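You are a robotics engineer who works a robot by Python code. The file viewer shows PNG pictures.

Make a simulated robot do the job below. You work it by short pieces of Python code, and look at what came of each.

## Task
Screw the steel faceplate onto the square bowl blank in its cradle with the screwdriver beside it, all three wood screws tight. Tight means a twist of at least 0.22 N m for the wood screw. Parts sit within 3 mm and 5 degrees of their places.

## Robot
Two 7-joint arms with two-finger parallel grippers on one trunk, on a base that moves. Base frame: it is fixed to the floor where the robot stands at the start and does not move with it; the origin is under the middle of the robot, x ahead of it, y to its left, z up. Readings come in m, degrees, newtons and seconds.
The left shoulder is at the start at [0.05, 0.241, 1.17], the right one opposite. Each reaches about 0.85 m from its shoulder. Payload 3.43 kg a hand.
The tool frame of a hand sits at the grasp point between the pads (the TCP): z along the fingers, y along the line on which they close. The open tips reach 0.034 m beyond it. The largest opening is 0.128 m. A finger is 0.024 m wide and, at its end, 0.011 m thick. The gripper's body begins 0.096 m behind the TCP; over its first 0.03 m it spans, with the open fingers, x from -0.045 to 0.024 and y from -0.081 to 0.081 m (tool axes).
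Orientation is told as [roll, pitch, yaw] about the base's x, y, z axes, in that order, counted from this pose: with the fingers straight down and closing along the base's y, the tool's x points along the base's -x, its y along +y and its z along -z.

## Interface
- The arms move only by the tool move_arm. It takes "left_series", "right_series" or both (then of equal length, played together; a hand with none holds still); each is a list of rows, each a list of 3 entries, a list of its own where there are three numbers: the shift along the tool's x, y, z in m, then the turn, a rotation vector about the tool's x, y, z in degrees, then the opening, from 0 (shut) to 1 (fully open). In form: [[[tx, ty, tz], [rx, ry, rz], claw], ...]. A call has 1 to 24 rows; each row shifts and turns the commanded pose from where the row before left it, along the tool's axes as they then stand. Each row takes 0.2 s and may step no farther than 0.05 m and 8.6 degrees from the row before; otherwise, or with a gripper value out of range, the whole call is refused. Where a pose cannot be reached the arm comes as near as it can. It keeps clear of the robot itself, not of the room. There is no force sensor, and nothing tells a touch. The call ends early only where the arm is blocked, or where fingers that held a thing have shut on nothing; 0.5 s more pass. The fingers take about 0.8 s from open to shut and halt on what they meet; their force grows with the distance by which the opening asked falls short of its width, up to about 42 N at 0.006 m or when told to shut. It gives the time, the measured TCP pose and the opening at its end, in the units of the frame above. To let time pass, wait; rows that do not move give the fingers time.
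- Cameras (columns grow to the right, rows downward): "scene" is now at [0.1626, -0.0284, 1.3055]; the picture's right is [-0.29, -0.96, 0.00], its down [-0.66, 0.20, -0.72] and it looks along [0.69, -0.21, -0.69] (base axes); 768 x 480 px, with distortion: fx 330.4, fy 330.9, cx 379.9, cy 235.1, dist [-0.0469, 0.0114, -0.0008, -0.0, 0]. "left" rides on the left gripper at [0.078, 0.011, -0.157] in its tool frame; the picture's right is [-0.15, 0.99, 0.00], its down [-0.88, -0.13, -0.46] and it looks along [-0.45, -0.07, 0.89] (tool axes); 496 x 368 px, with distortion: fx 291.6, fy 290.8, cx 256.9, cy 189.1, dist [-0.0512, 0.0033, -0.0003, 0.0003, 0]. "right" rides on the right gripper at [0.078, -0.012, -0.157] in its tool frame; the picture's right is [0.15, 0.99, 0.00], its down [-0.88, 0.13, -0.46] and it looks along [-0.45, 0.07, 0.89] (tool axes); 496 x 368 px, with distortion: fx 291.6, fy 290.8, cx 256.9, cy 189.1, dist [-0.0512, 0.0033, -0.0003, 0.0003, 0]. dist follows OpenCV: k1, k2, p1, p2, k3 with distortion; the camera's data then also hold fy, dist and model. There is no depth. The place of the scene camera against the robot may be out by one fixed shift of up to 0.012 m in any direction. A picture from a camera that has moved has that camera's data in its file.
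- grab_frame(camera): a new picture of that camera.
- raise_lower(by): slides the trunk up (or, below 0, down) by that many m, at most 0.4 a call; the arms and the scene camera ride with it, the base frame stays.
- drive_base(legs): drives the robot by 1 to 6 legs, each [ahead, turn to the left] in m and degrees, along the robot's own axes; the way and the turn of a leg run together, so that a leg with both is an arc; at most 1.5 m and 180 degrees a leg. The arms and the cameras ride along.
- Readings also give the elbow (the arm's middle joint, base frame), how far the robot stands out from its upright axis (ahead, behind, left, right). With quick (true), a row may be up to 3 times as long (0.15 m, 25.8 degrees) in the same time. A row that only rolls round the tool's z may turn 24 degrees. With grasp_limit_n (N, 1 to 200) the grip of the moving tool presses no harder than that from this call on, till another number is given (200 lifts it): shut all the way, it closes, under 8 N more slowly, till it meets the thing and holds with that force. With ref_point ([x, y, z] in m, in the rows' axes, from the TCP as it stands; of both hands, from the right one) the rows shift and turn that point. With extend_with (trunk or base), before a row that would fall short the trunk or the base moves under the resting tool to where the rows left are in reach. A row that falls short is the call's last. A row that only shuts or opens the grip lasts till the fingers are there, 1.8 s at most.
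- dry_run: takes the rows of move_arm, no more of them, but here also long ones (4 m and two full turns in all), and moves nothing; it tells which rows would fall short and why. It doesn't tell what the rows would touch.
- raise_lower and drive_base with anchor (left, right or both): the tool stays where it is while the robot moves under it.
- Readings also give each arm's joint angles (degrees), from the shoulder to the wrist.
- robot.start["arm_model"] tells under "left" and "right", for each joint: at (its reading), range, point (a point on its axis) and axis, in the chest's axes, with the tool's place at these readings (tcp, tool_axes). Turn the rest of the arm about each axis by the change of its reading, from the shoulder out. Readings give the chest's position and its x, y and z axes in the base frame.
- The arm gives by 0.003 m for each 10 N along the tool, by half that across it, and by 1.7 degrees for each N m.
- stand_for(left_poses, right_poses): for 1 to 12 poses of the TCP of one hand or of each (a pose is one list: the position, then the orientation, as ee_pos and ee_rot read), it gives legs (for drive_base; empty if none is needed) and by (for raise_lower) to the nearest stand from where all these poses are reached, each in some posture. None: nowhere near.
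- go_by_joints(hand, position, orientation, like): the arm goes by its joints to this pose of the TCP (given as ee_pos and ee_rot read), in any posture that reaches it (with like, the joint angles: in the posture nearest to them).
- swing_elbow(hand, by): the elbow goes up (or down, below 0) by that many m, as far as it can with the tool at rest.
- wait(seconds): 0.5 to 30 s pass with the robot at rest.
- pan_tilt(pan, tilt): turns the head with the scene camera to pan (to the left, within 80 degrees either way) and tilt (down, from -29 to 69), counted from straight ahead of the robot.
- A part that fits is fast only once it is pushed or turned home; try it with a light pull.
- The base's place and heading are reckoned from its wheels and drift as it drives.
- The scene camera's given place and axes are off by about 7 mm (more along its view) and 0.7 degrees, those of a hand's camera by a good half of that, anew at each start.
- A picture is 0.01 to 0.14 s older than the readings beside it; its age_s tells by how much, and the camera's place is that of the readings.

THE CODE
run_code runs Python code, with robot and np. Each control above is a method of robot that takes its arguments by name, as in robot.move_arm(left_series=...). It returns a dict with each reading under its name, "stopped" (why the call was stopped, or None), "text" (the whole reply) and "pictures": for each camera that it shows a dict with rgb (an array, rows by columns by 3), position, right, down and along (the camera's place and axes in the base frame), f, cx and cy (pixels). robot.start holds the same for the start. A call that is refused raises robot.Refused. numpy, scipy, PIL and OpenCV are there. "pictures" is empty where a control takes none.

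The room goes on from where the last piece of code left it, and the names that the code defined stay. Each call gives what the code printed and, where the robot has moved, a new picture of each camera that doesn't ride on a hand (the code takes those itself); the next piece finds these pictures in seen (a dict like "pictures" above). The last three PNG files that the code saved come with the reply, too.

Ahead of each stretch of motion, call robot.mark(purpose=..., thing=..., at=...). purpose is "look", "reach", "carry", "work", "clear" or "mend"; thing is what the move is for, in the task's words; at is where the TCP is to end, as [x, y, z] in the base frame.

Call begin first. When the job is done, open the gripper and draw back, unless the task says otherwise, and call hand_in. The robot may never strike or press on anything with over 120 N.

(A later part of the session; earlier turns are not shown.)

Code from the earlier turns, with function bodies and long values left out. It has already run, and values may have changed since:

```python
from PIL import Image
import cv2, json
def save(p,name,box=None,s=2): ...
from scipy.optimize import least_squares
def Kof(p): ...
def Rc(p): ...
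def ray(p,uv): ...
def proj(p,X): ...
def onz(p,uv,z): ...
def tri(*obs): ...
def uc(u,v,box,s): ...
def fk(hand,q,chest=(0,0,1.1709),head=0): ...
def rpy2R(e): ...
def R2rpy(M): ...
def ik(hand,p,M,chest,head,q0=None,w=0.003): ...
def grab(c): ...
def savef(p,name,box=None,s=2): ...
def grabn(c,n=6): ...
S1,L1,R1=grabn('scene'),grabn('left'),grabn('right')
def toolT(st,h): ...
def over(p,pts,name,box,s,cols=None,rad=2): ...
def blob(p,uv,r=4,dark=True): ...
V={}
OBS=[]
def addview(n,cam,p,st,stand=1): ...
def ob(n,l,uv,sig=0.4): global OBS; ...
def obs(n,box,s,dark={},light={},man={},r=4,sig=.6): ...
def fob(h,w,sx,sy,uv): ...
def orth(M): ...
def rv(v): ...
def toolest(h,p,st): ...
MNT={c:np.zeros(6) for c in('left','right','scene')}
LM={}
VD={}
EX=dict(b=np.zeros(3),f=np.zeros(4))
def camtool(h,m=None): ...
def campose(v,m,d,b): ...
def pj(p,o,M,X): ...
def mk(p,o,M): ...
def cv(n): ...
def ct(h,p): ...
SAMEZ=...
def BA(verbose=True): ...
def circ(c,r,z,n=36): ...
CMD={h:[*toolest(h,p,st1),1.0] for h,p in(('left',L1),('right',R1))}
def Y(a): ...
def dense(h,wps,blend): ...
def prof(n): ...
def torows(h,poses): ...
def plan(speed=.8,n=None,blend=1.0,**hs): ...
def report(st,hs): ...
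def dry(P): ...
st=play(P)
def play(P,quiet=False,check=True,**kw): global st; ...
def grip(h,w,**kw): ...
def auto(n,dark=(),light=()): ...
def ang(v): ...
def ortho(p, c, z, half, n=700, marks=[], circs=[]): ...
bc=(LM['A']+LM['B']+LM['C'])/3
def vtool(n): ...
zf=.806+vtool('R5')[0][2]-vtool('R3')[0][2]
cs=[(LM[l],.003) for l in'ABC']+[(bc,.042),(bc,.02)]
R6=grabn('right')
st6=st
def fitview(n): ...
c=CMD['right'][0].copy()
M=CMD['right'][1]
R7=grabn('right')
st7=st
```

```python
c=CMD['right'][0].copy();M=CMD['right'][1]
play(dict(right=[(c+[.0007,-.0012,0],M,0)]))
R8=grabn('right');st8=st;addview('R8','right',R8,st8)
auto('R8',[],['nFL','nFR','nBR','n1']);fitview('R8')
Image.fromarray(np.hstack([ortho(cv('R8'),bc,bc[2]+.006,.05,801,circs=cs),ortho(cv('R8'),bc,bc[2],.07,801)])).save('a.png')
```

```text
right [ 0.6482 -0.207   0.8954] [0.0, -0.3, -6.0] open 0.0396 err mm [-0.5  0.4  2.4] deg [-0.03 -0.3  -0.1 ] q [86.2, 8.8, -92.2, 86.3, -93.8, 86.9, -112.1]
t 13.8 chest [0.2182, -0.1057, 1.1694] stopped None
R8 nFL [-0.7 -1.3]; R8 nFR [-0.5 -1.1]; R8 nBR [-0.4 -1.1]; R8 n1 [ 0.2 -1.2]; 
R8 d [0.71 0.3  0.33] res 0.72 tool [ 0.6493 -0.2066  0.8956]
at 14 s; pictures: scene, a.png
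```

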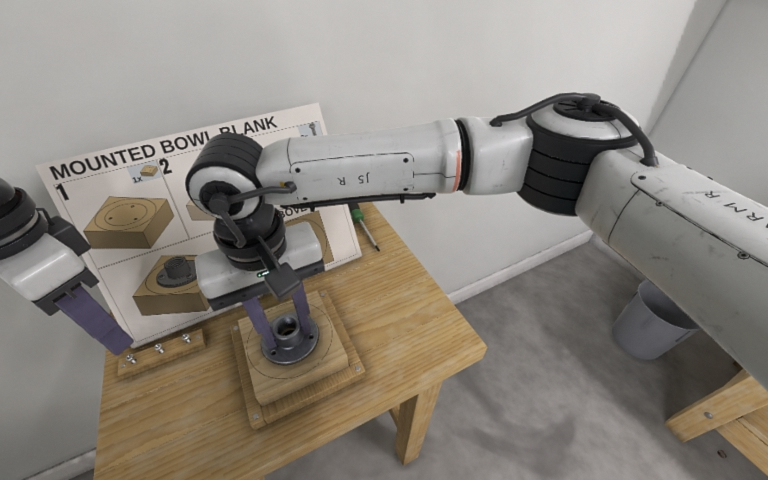

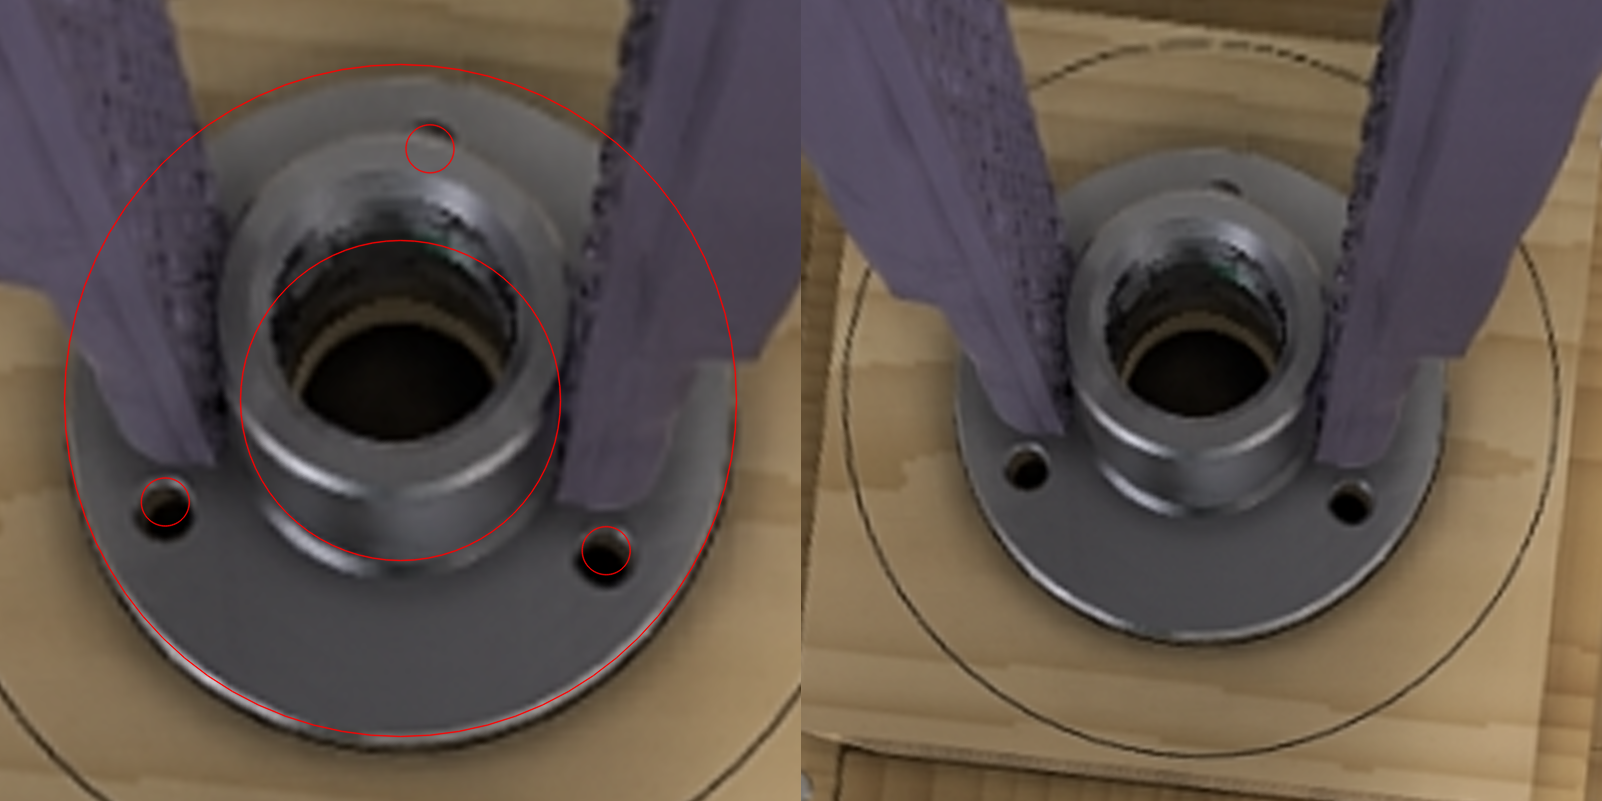

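```python
c=CMD['right'][0].copy();M=CMD['right'][1]
play(dict(right=[(c+[.0012,0,0],M,0)]))
R9=grabn('right');st9=st;addview('R9','right',R9,st9)
auto('R9',[],['nFL','nFR','nBR','n1']);fitview('R9')
Image.fromarray(np.hstack([ortho(cv('R9'),bc,bc[2]+.006,.05,801,circs=cs),ortho(cv('R9'),bc,bc[2],.07,801)])).save('a.png')
```

```text
right [ 0.6513 -0.2073  0.8953] [-0.1, -0.2, -6.0] open 0.0396 err mm [1.4 0.1 2.3] deg [-0.12 -0.19 -0.1 ] q [86.2, 8.7, -92.2, 85.9, -93.8, 86.9, -112.4]
t 14.4 chest [0.2181, -0.1059, 1.1694] stopped None
R9 nFL [-0.5 -0.1]; R9 nFR [-0.1  0.3]; R9 nBR [-0.1 -0.4]; R9 n1 [ 0.  -0.8]; 
R9 d [0.04 0.12 0.35] res 0.93 tool [ 0.6508 -0.2069  0.8955]
at 14 s; pictures: scene, a.png
```

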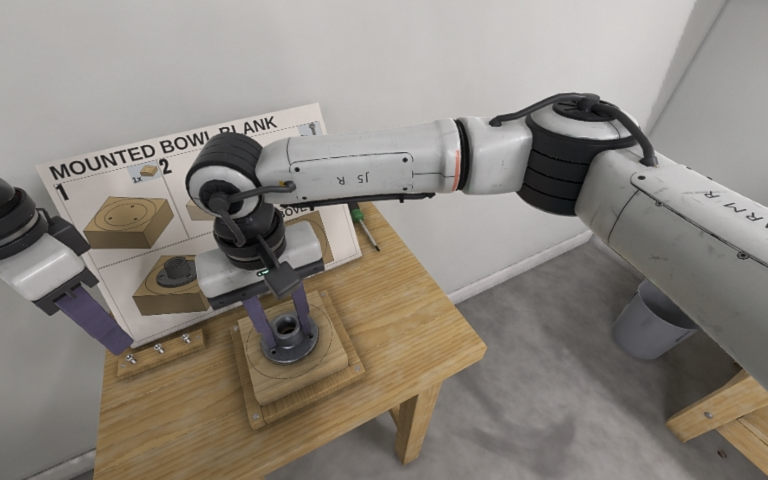

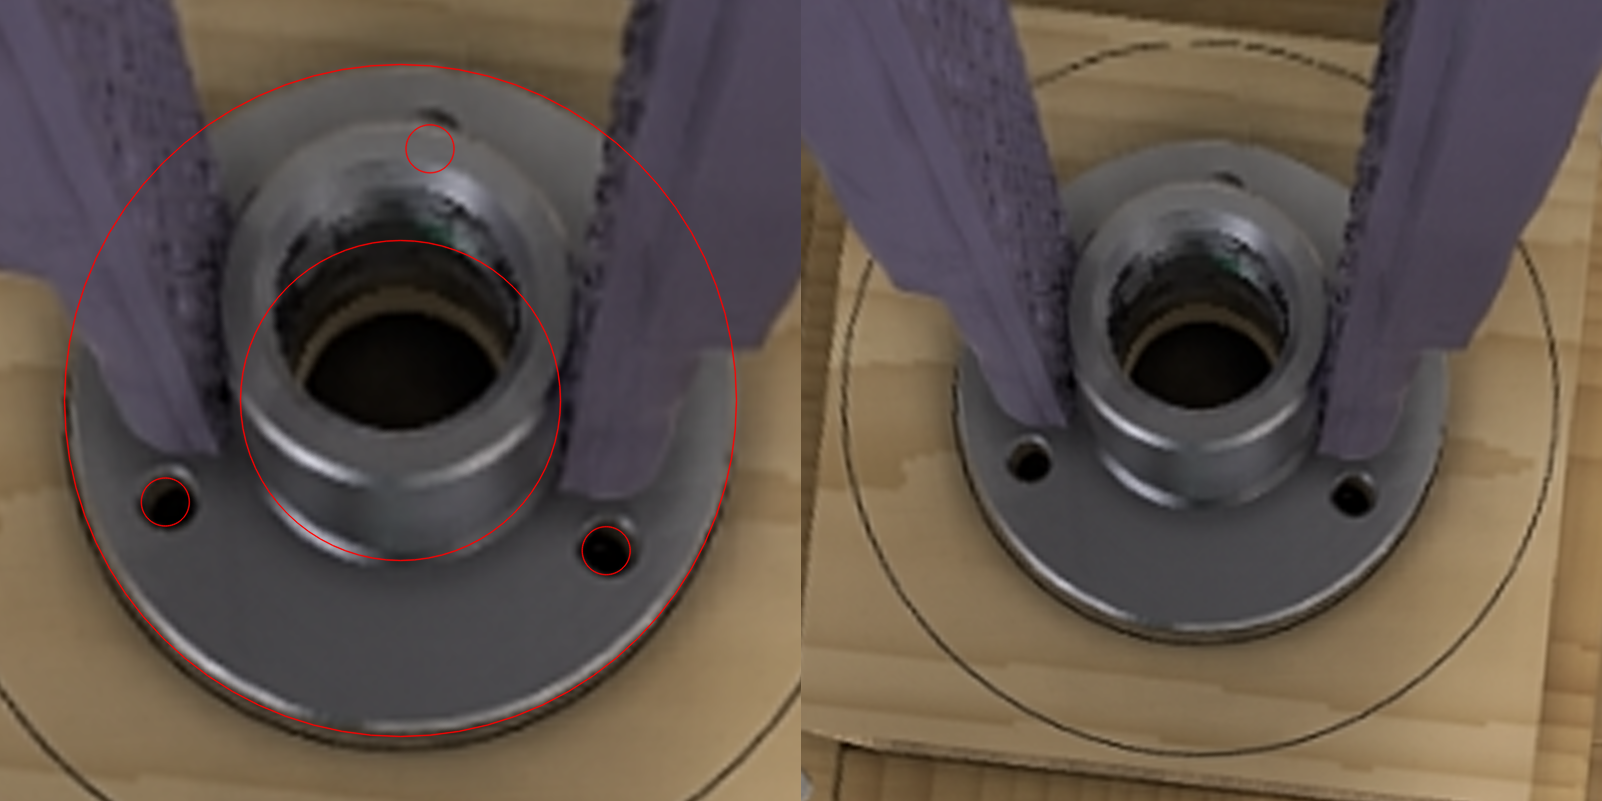

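```python
def simcam(h,t,M):
    c,Mc=camtool(h);return mk(L1,np.array(t)+M@c,M@Mc)
for t,e in [([.615,-.345,.92],[0,-50,40]),([.615,-.345,.925],[0,-55,45]),([.60,-.34,.925],[0,-50,30])]:
    p=simcam('right',t,rpy2R(e));print(t,e,p['position'],proj(p,[LM[l]+[0,0,dz] for l in'ABC' for dz in(.005,.04)]).round(0).tolist())
CMD['right'][:2]=vtool('R9');CMD['left'][:2]=vtool('L2')
c=CMD['right'][0]
def tcp_for(pt,M,loc): return np.array(pt)-M@np.array(loc)
g=tcp_for([*LM['s3'][:2],.826],Y(-55),[-.005,0,.027]);print(g)
P=plan(right=[(c+[0,0,.04],None,.06),([.60,-.34,.925],rpy2R([0,-50,30]),.04)],left=[(g+[0,0,.025],Y(-55),.026)],speed=.7,blend=.4)
r=dry(P);print(len(P['left']))
for p,M,c_ in P['right']:print(p+M@[0,0,.034])
```

```text
[0.615, -0.345, 0.92] [0, -50, 40] [ 0.4941 -0.4633  0.9627] [[360.0, 169.0], [359.0, 201.0], [339.0, 152.0], [337.0, 187.0], [309.0, 166.0], [307.0, 196.0]]
[0.615, -0.345, 0.925] [0, -55, 45] [ 0.5027 -0.4756  0.9528] [[350.0, 155.0], [347.0, 185.0], [332.0, 138.0], [329.0, 174.0], [300.0, 150.0], [297.0, 180.0]]
[0.6, -0.34, 0.925] [0, -50, 30] [ 0.4604 -0.4355  0.9677] [[372.0, 163.0], [371.0, 195.0], [343.0, 145.0], [341.0, 181.0], [320.0, 162.0], [317.0, 193.0]]
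[0.7617 0.017  0.853 ]
left hand would fall short: row 8 (row 8: joint 7 at its end (1 is at the shoulder); short by 0.006 m and 0.0 degrees; another posture of the arm reaches the last pose; with extend_with the robot looks for a place from which the rows are in reach)
13
[ 0.6509 -0.207   0.8753]
[ 0.6502 -0.2091  0.8971]
[ 0.6487 -0.2198  0.9006]
[ 0.6465 -0.2319  0.9   ]
[ 0.6442 -0.2439  0.8996]
[ 0.6418 -0.2557  0.8995]
[ 0.6393 -0.2675  0.8995]
[ 0.6365 -0.2791  0.8998]
[ 0.6336 -0.2906  0.9004]
[ 0.6304 -0.302   0.901 ]
[ 0.627  -0.3134  0.9019]
[ 0.6241 -0.3225  0.9027]
[ 0.6226 -0.327   0.9031]
at 14 s; pictures: scene
```

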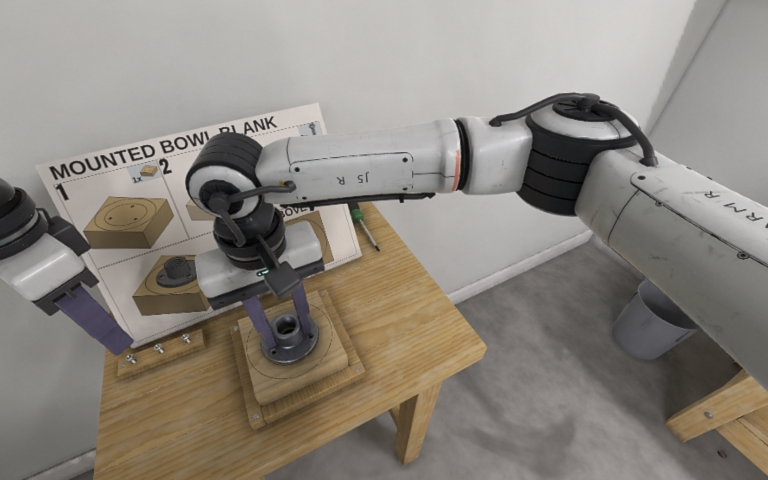

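```python
t,e=[.615,-.345,.925],[0,-52,22]
p=simcam('right',t,rpy2R(e));print(p['position'],proj(p,[LM[l]+[0,0,dz] for l in'ABC' for dz in(.005,.04)]).round(0).tolist())
g=tcp_for([*LM['s3'][:2],.826],Y(-45),[-.005,0,.027])
robot.mark(purpose="clear",thing="steel faceplate",at=t)
grip('right',.062)
c=CMD['right'][0]
P=plan(right=[(c+[0,0,.045],None,.062),(t,rpy2R(e),.035)],left=[(g+[0,0,.022],Y(-45),.026)],speed=.7,blend=.4)
play(P)
S10,L10,R10=grabn('scene',3),grabn('left'),grabn('right');st10=st
for n,cam,p in(('S10','scene',S10),('L10','left',L10),('R10','right',R10)):addview(n,cam,p,st)
save(L10,'l.png',None,2.5);save(R10,'r.png',None,2.5)
```

```text
[ 0.4622 -0.4207  0.9618] [[412.0, 154.0], [412.0, 189.0], [377.0, 136.0], [376.0, 175.0], [353.0, 155.0], [352.0, 188.0]]
right [ 0.6505 -0.207   0.8945] [-0.1, -0.2, -6.0] open 0.0614 err mm [-0.3 -0.1 -1. ] deg [-0.03  0.01  0.08] q [86.1, 8.7, -92.3, 85.9, -93.9, 86.8, -112.4]
t 15.2 chest [0.2182, -0.1058, 1.1693] stopped None
right [ 0.616  -0.3463  0.9232] [0.3, -52.0, 21.9] open 0.0344 err mm [ 1.  -1.3 -1.8] deg [0.17 0.07 0.14] q [74.7, 64.5, -97.3, 134.6, -151.8, 41.4, -123.0]
left [0.759  0.018  0.8749] [-0.4, 0.0, -45.0] open 0.028 err mm [-2.1  1.5 -0.1] deg [-0.28  0.28  0.  ] q [82.4, 49.9, -90.3, 95.0, -95.1, 84.2, -163.8]
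t 18.2 chest [0.2182, -0.1059, 1.1694] stopped None
at 18 s; pictures: scene, l.png, r.png
```

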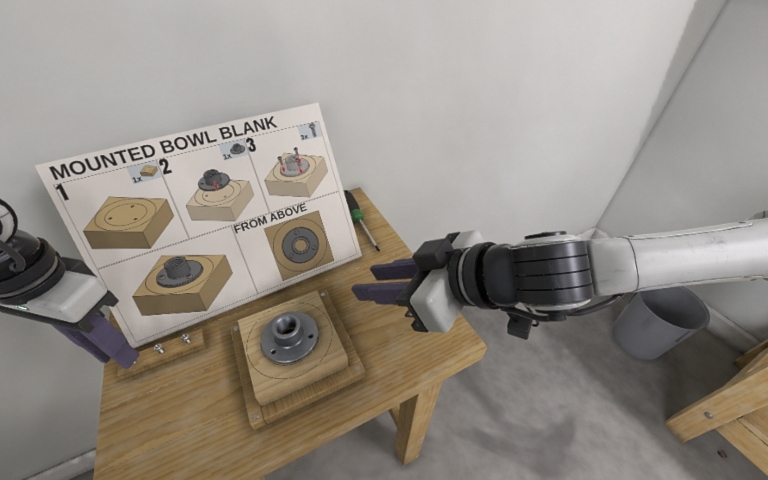

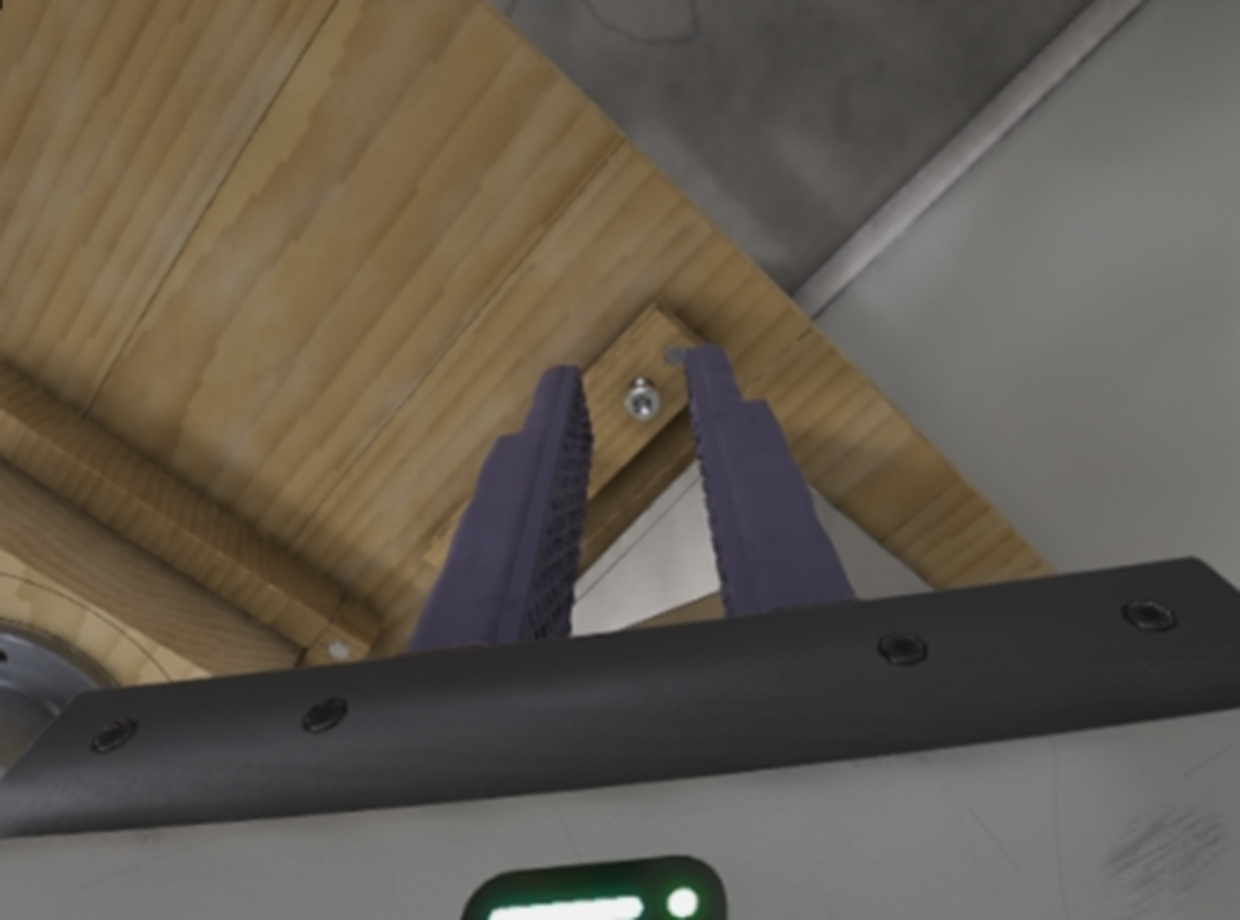

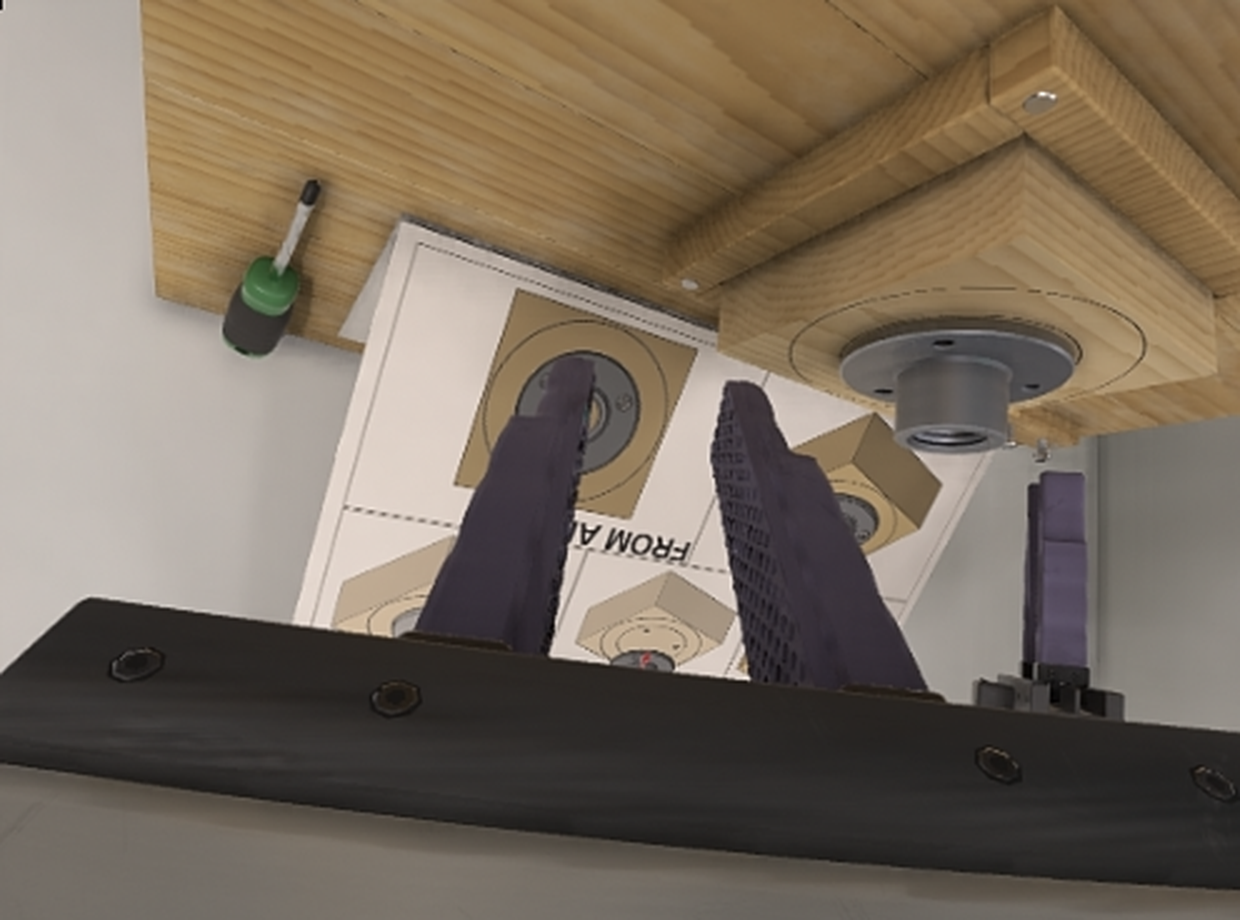

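```python
auto('R10',[],['nFR','nBR']);auto('L10',[],['nBL'])
obs('R10',(0,0),2.5,dark=dict(hB=(944,343),hC=(883,391),hA=(1032,386)),man=dict(tBR=(155,296),cBR=(401,222),bBR=(719,357),neck=(279,267),s3=(1043,458)),r=6)
obs('L10',(0,0),2.5,man=dict(s3=(642,402)))
auto('S10',[],['nFL','nFR','nBL','nBR','n1'])
obs('S10',(0,0),1,dark=dict(hA=(272,350),hB=(309,335)),r=3.5)
for n in('R9',):
    for l in 'AB':
        p=cv(n);ob(n,'h'+l,proj(p,[bc[0]+(400-{'A':495,'B':545}[l])/8000,bc[1]+(400-{'A':169,'B':609}[l])/8000,bc[2]+.006])[0],.4)
SAMEZ.append(['hA','hB','hC'])
OBS=[o for o in OBS if o[0] not in('R6','R7','R8')]
BA()
save(R10,'a.png',(320,110,460,230),10)
t,M=vtool('L10');print(t)
over(cv('L10'),[t+M@[x,s*.015,.034] for x in(-.012,.012) for s in(-1,1)]+[LM['s3']],'b.png',(205,115,305,205),12)
```

```text
R10 nFR [ 3.1 -3.9]; R10 nBR [ 0.1 -0.7]; 
L10 nBL [-0.4 -0. ]; 
S10 nFL [-0.2  0.1]; S10 nFR [-0.1 -0.2]; S10 nBL [-0.2  0.2]; S10 nBR [-0.1 -0.3]; S10 n1 [-0.1 -0.3]; 
S0 rms 0.43 [('neck', array([-0.8,  1.5]))] [-0.1  0.1  0.2]
R0 rms 0.17 [] [ 0.1 -0.   0. ]
S1 rms 0.32 [('neck', array([-0.3,  1.1]))] [ 0.1 -0.1 -0.2]
L1 rms 0.26 [] [-0.1  0.   0.4]
R1 rms 0.43 [('tFR', array([-0.8,  2.1]))] [-0.   0.  -0.1]
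L2 rms 0.27 [] [-0.  -0.2 -0.2]
R2 rms 0.14 [] [ 0.4 -0.1  0. ]
R3 rms 0.28 [] [-0.3  0.3 -0. ]
R5 rms 0.19 [] [-0.5 -0.   0.1]
R9 rms 0.24 [] [-0.1  0.1  0.4]
S10 rms 0.21 [] [-0. -0.  0.]
L10 rms 0.06 [] [ 0.   0.1 -0.1]
R10 rms 0.60 [('nFR', array([-0.9,  1.3])), ('bBR', array([-0.4, -1.3])), ('neck', array([-1.1,  0.7]))] [ 0.7 -0.1 -0.3]
left [-4.1  0.2 -2.6] [-0.33 -0.17  0.11] sd [0.7 0.6 0.9] [0.13 0.14 0.09]
right [-2.9 -1.5  1.7] [0.44 0.19 0.01] sd [0.6 0.4 0.8] [0.09 0.11 0.08]
scene [4.5 3.3 9.5] [0.17 0.25 0.14] sd [1.4 1.7 1.2] [0.17 0.14 0.1 ]
[ 0.0016  0.0044 -0.0016] [-0.0003  0.001   0.0005  0.0003]
A [ 0.6366 -0.1775  0.8499] [0.4 0.4 0.8]
B [ 0.6305 -0.2326  0.8498] [0.4 0.3 0.8]
C [ 0.6806 -0.2106  0.8498] [0.5 0.4 0.8]
bBL [ 0.7209 -0.1493  0.8499] [0.8 0.6 0.8]
bBR [ 0.7067 -0.2783  0.8501] [0.7 0.5 0.8]
cBL [0.7982 0.0167 0.8042] [0.8 0.7 1. ]
cBR [ 0.7716 -0.4031  0.8044] [0.9 0.6 1. ]
f1 [ 0.6132 -0.3458  0.804 ] [0.6 0.4 1.3]
f2 [ 0.5697 -0.3803  0.8039] [0.5 0.5 1.3]
f3 [ 0.6214 -0.4013  0.804 ] [0.8 0.6 1.3]
hA [ 0.6377 -0.1779  0.8546] [0.5 0.4 0.8]
hB [ 0.6318 -0.2333  0.8545] [0.5 0.4 0.7]
hC [ 0.6831 -0.2105  0.8545] [1.2 1.2 0.8]
n1 [ 0.7546 -0.0817  0.8115] [0.6 0.5 1. ]
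n2 [0.7661 0.0276 0.8116] [0.7 0.6 1. ]
nBL [ 0.7326 -0.1404  0.8192] [0.6 0.5 0.8]
nBR [ 0.716  -0.2899  0.8192] [0.5 0.4 0.8]
nFL [ 0.5829 -0.1238  0.8193] [0.4 0.4 0.8]
nFR [ 0.5664 -0.2732  0.8189] [0.4 0.3 0.8]
neck [ 0.8637 -0.4526  0.8059] [3.3 1.3 1.8]
s1 [ 0.7555 -0.0669  0.8247] [0.6 0.5 0.9]
s2 [ 0.7599 -0.0274  0.8246] [0.6 0.6 0.9]
s3 [0.7644 0.0128 0.8247] [0.5 0.5 0.9]
tBR [ 0.985  -0.5254  0.7984] [3.  1.4 1.3]
tFL [0.5487 0.0848 0.7984] [2.  1.3 1.3]
tFR [ 0.4901 -0.4713  0.7984] [0.6 0.8 1.2]
tip [ 0.7615 -0.4392  0.8047] [1.3 1.2 1.8]
[0.7586 0.0183 0.8744]
at 18 s; pictures: a.png, b.png
```

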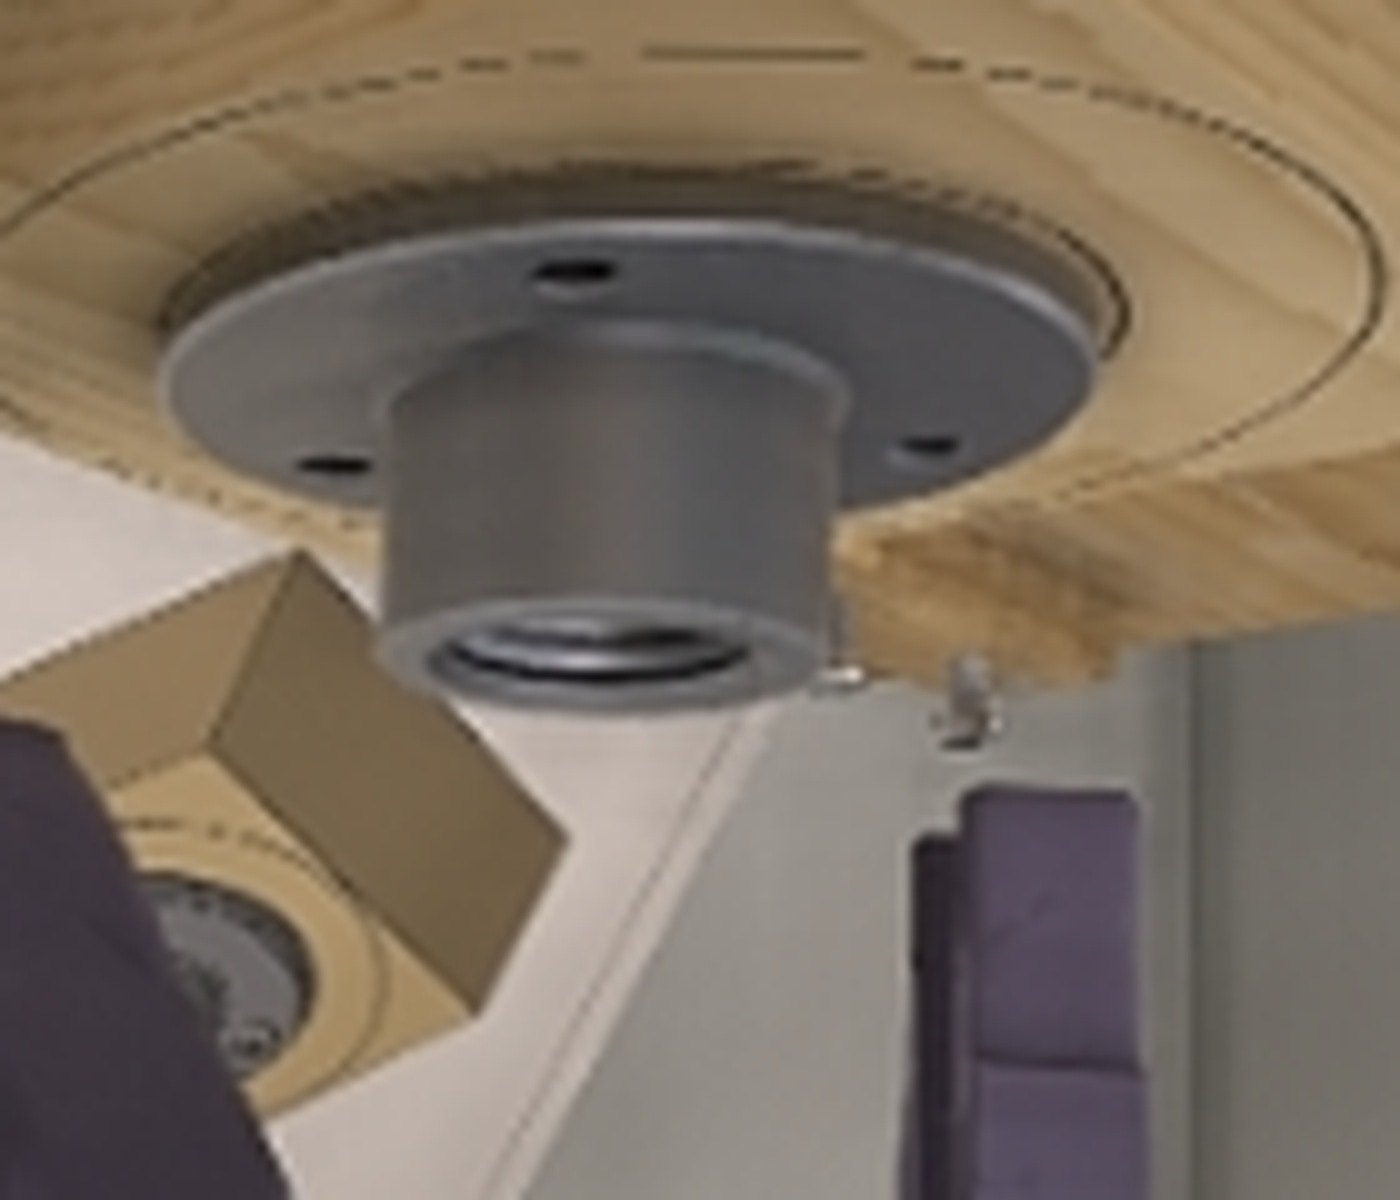

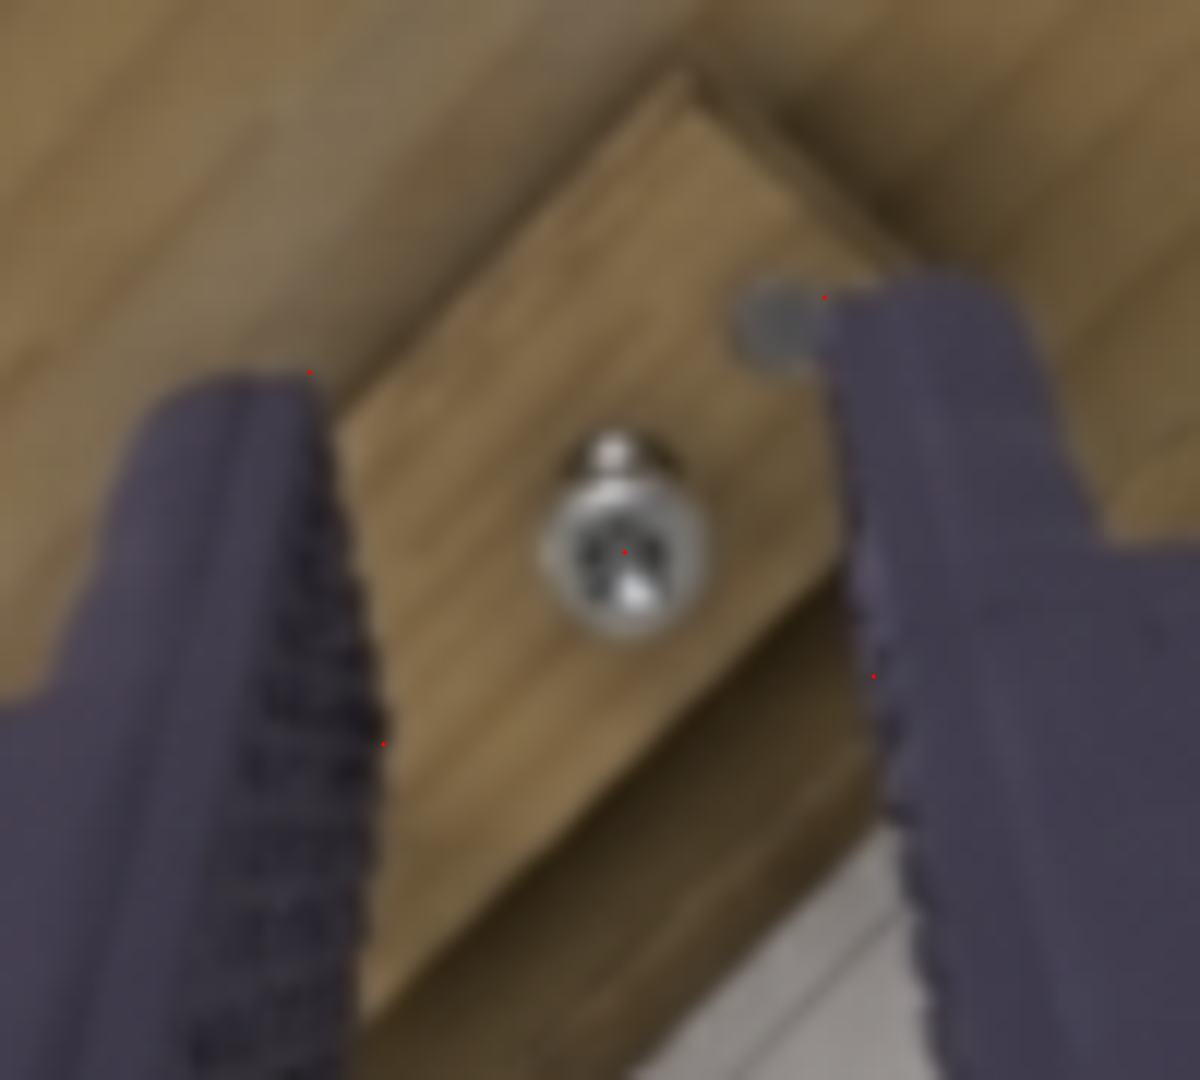

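```python
bc=(LM['A']+LM['B']+LM['C'])/3
cs=[(LM[l],.003) for l in'ABC']+[(bc,.042),(bc,.02)]
Image.fromarray(np.vstack([np.hstack([ortho(cv(n),bc,bc[2]+.0055,.05,601,circs=cs),ortho(cv(n),bc,bc[2],.07,601,circs=[(bc,.0623)])]) for n in('R10','S10')])).save('a.png')
CMD['left'][:2]=vtool('L10');CMD['right'][:2]=vtool('R10')
g=tcp_for([*LM['s3'][:2],.8255],Y(-45),[-.005,0,.027]);print(g)
robot.mark(purpose="reach",thing="wood screw",at=[float(x) for x in g])
play(plan(left=[(g+[0,0,.01],Y(-45)),(g,None,.022)],speed=.2,blend=.1))
cnt=[10]
def look(*cams,n=6):
    cnt[0]+=1;out=[]
    for c in cams:
        nm=c[0].upper()+str(cnt[0]);addview(nm,c,grabn(c,n if c!='scene' else 2),st);out.append(nm)
    print(out);return out
l,r=look('left','right')
t,M=vtool(l);print(t,M.T@(onz(cv(l),(255,168),.8247)-t))
over(cv(l),[t+M@[x,s*.012,.034] for x in(-.012,.012) for s in(-1,1)]+[LM['s3'],t+M@[-.005,0,.028]],'b.png',(205,115,305,205),10)
save(V[r]['p'],'c.png',(390,160,450,210),14)
```

```text
[0.7609 0.0163 0.8525]
left [0.7621 0.0152 0.8538] [0.1, 0.1, -44.9] open 0.0218 err mm [ 1.2 -1.1  1.3] deg [0.14 0.   0.1 ] q [80.3, 48.6, -91.2, 93.2, -96.9, 82.0, -163.9]
t 19.3 chest [0.2182, -0.1058, 1.1693] stopped None
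['L11', 'R11']
[0.7612 0.0161 0.853 ] [-0.0049 -0.0003  0.0283]
at 19 s; pictures: scene, a.png, b.png, c.png
```

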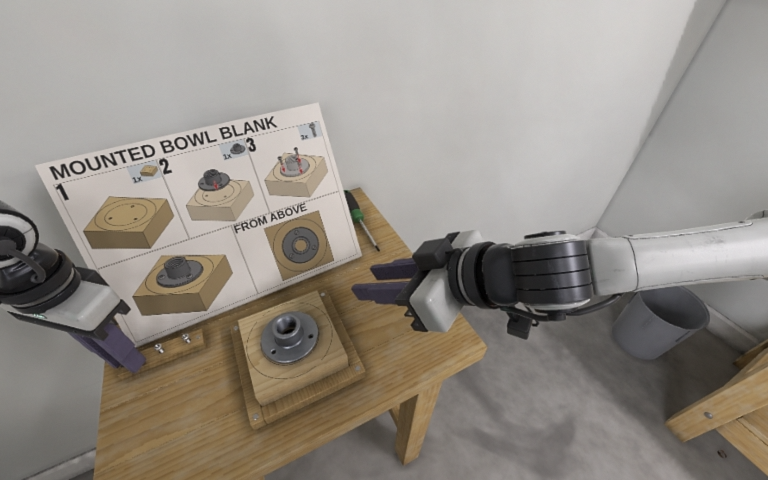

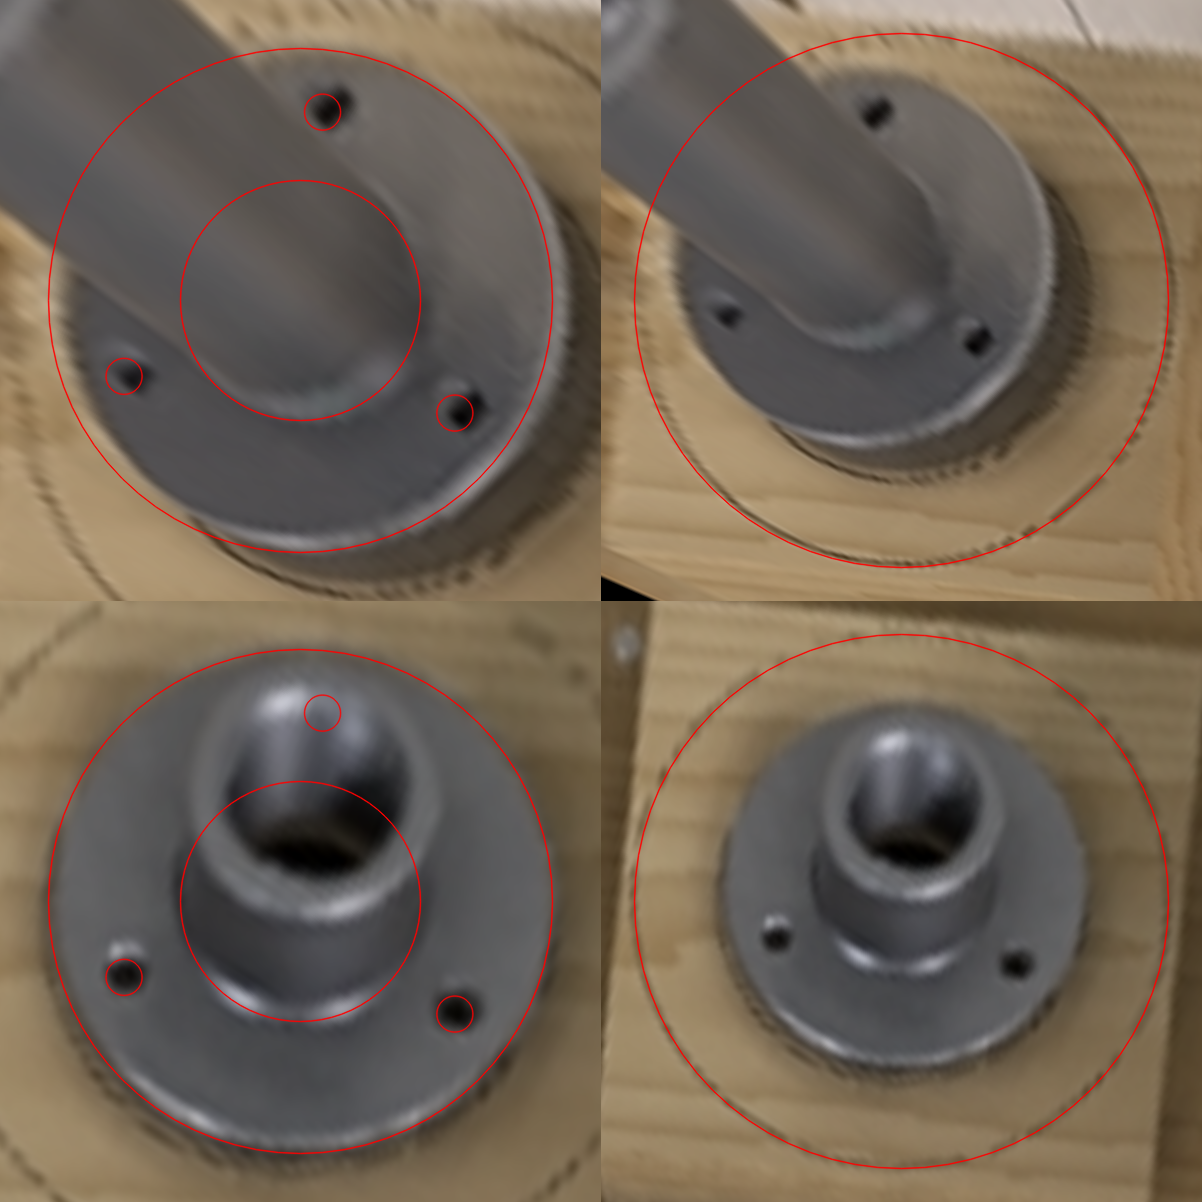

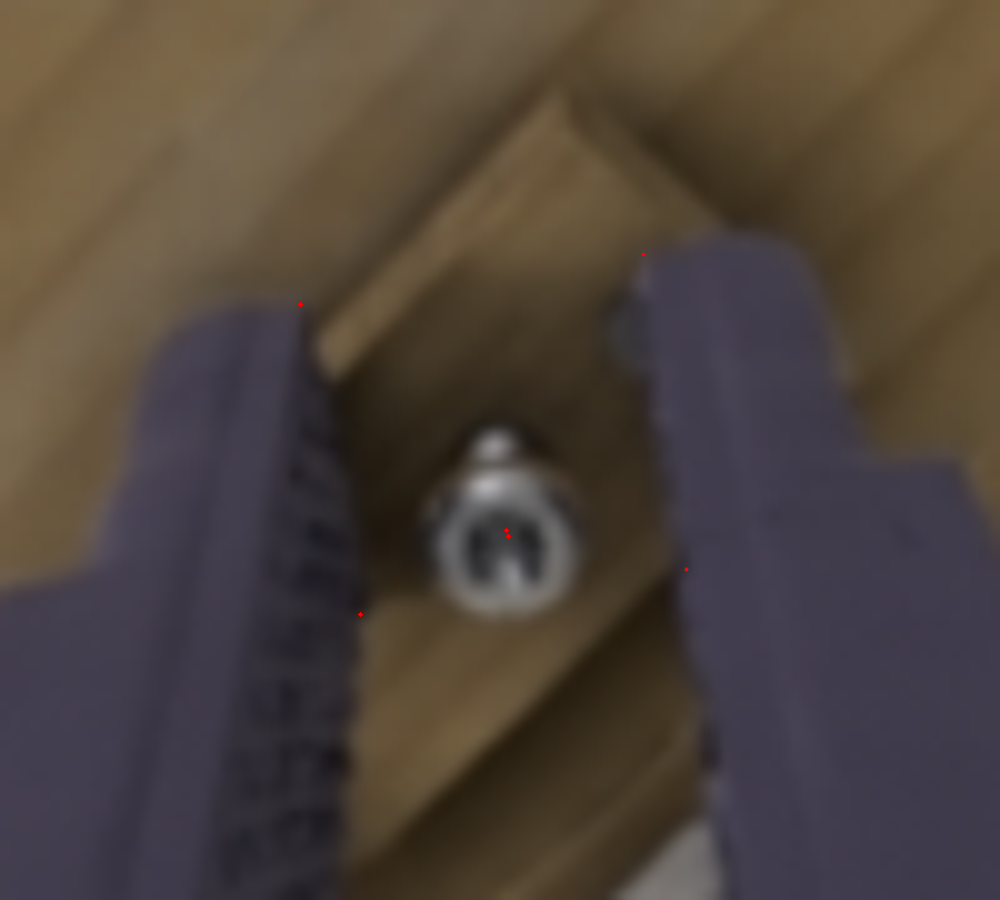

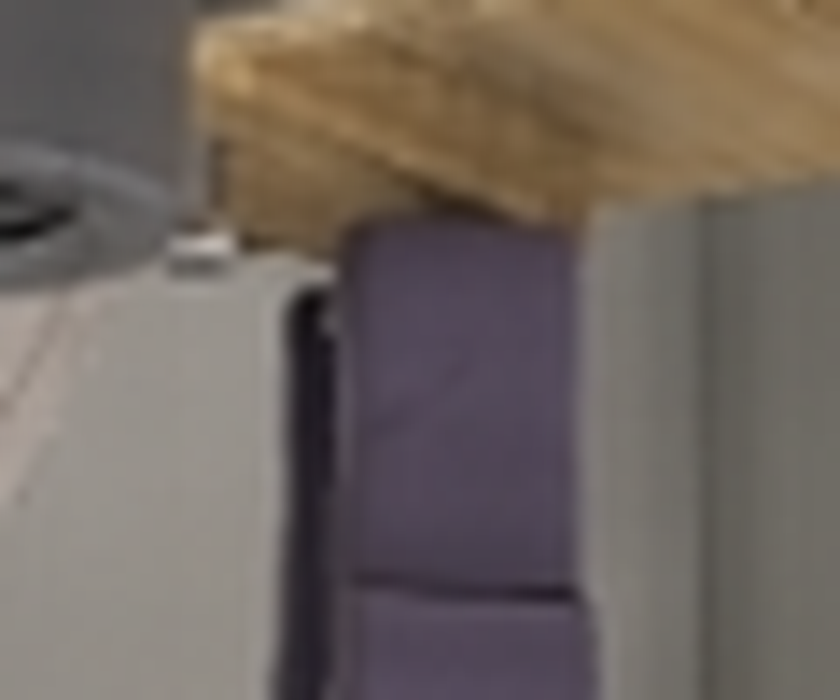

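```python
grip('left',0,grasp_limit_n=20)
l0,=look('left',n=3)
CMD['left'][:2]=vtool(l0)
c=CMD['left'][0].copy()
yaw=-62
g=tcp_for([*LM['A'][:2],.89],Y(yaw),[-.0055,0,.028])
robot.mark(purpose="carry",thing="wood screw",at=[float(g[0]),float(g[1]),.90])
play(plan(left=[(c+[0,0,.025],None),(c+[-.005,-.008,.08],None),(g+[0,.008,.018],Y(yaw)),(g,None)],speed=.6,blend=.7))
l,r,s=look('left','right','scene')
VD[r]=VD['R10'];V[r]['T']=V['R10']['T']
save(V[l]['p'],'a.png',None,2.5);save(V[r]['p'],'b.png',(370,130,450,210),14)
Image.fromarray(np.hstack([over(cv(l0),[],None,(225,115,285,205),10),over(cv(l),[],None,(225,115,285,205),10)])).save('c.png')
```

```text
left [0.7627 0.0153 0.8527] [0.1, 0.2, -45.1] open 0.0099 err mm [ 1.8 -1.   0.2] deg [ 0.21  0.07 -0.1 ] q [80.3, 48.4, -91.2, 93.0, -96.9, 82.0, -164.0]
t 21.3 chest [0.2182, -0.1058, 1.1693] stopped None
['L12']
left [ 0.6319 -0.1745  0.9181] [-0.2, 0.0, -61.7] open 0.0099 err mm [-2.1 -1.8  0.1] deg [-0.09  0.18  0.3 ] q [87.1, 22.1, -89.3, 101.7, -92.5, 90.0, -146.2]
t 24.3 chest [0.2169, -0.1041, 1.1681] stopped None
['L13', 'R13', 'S13']
at 24 s; pictures: scene, a.png, b.png, c.png
```

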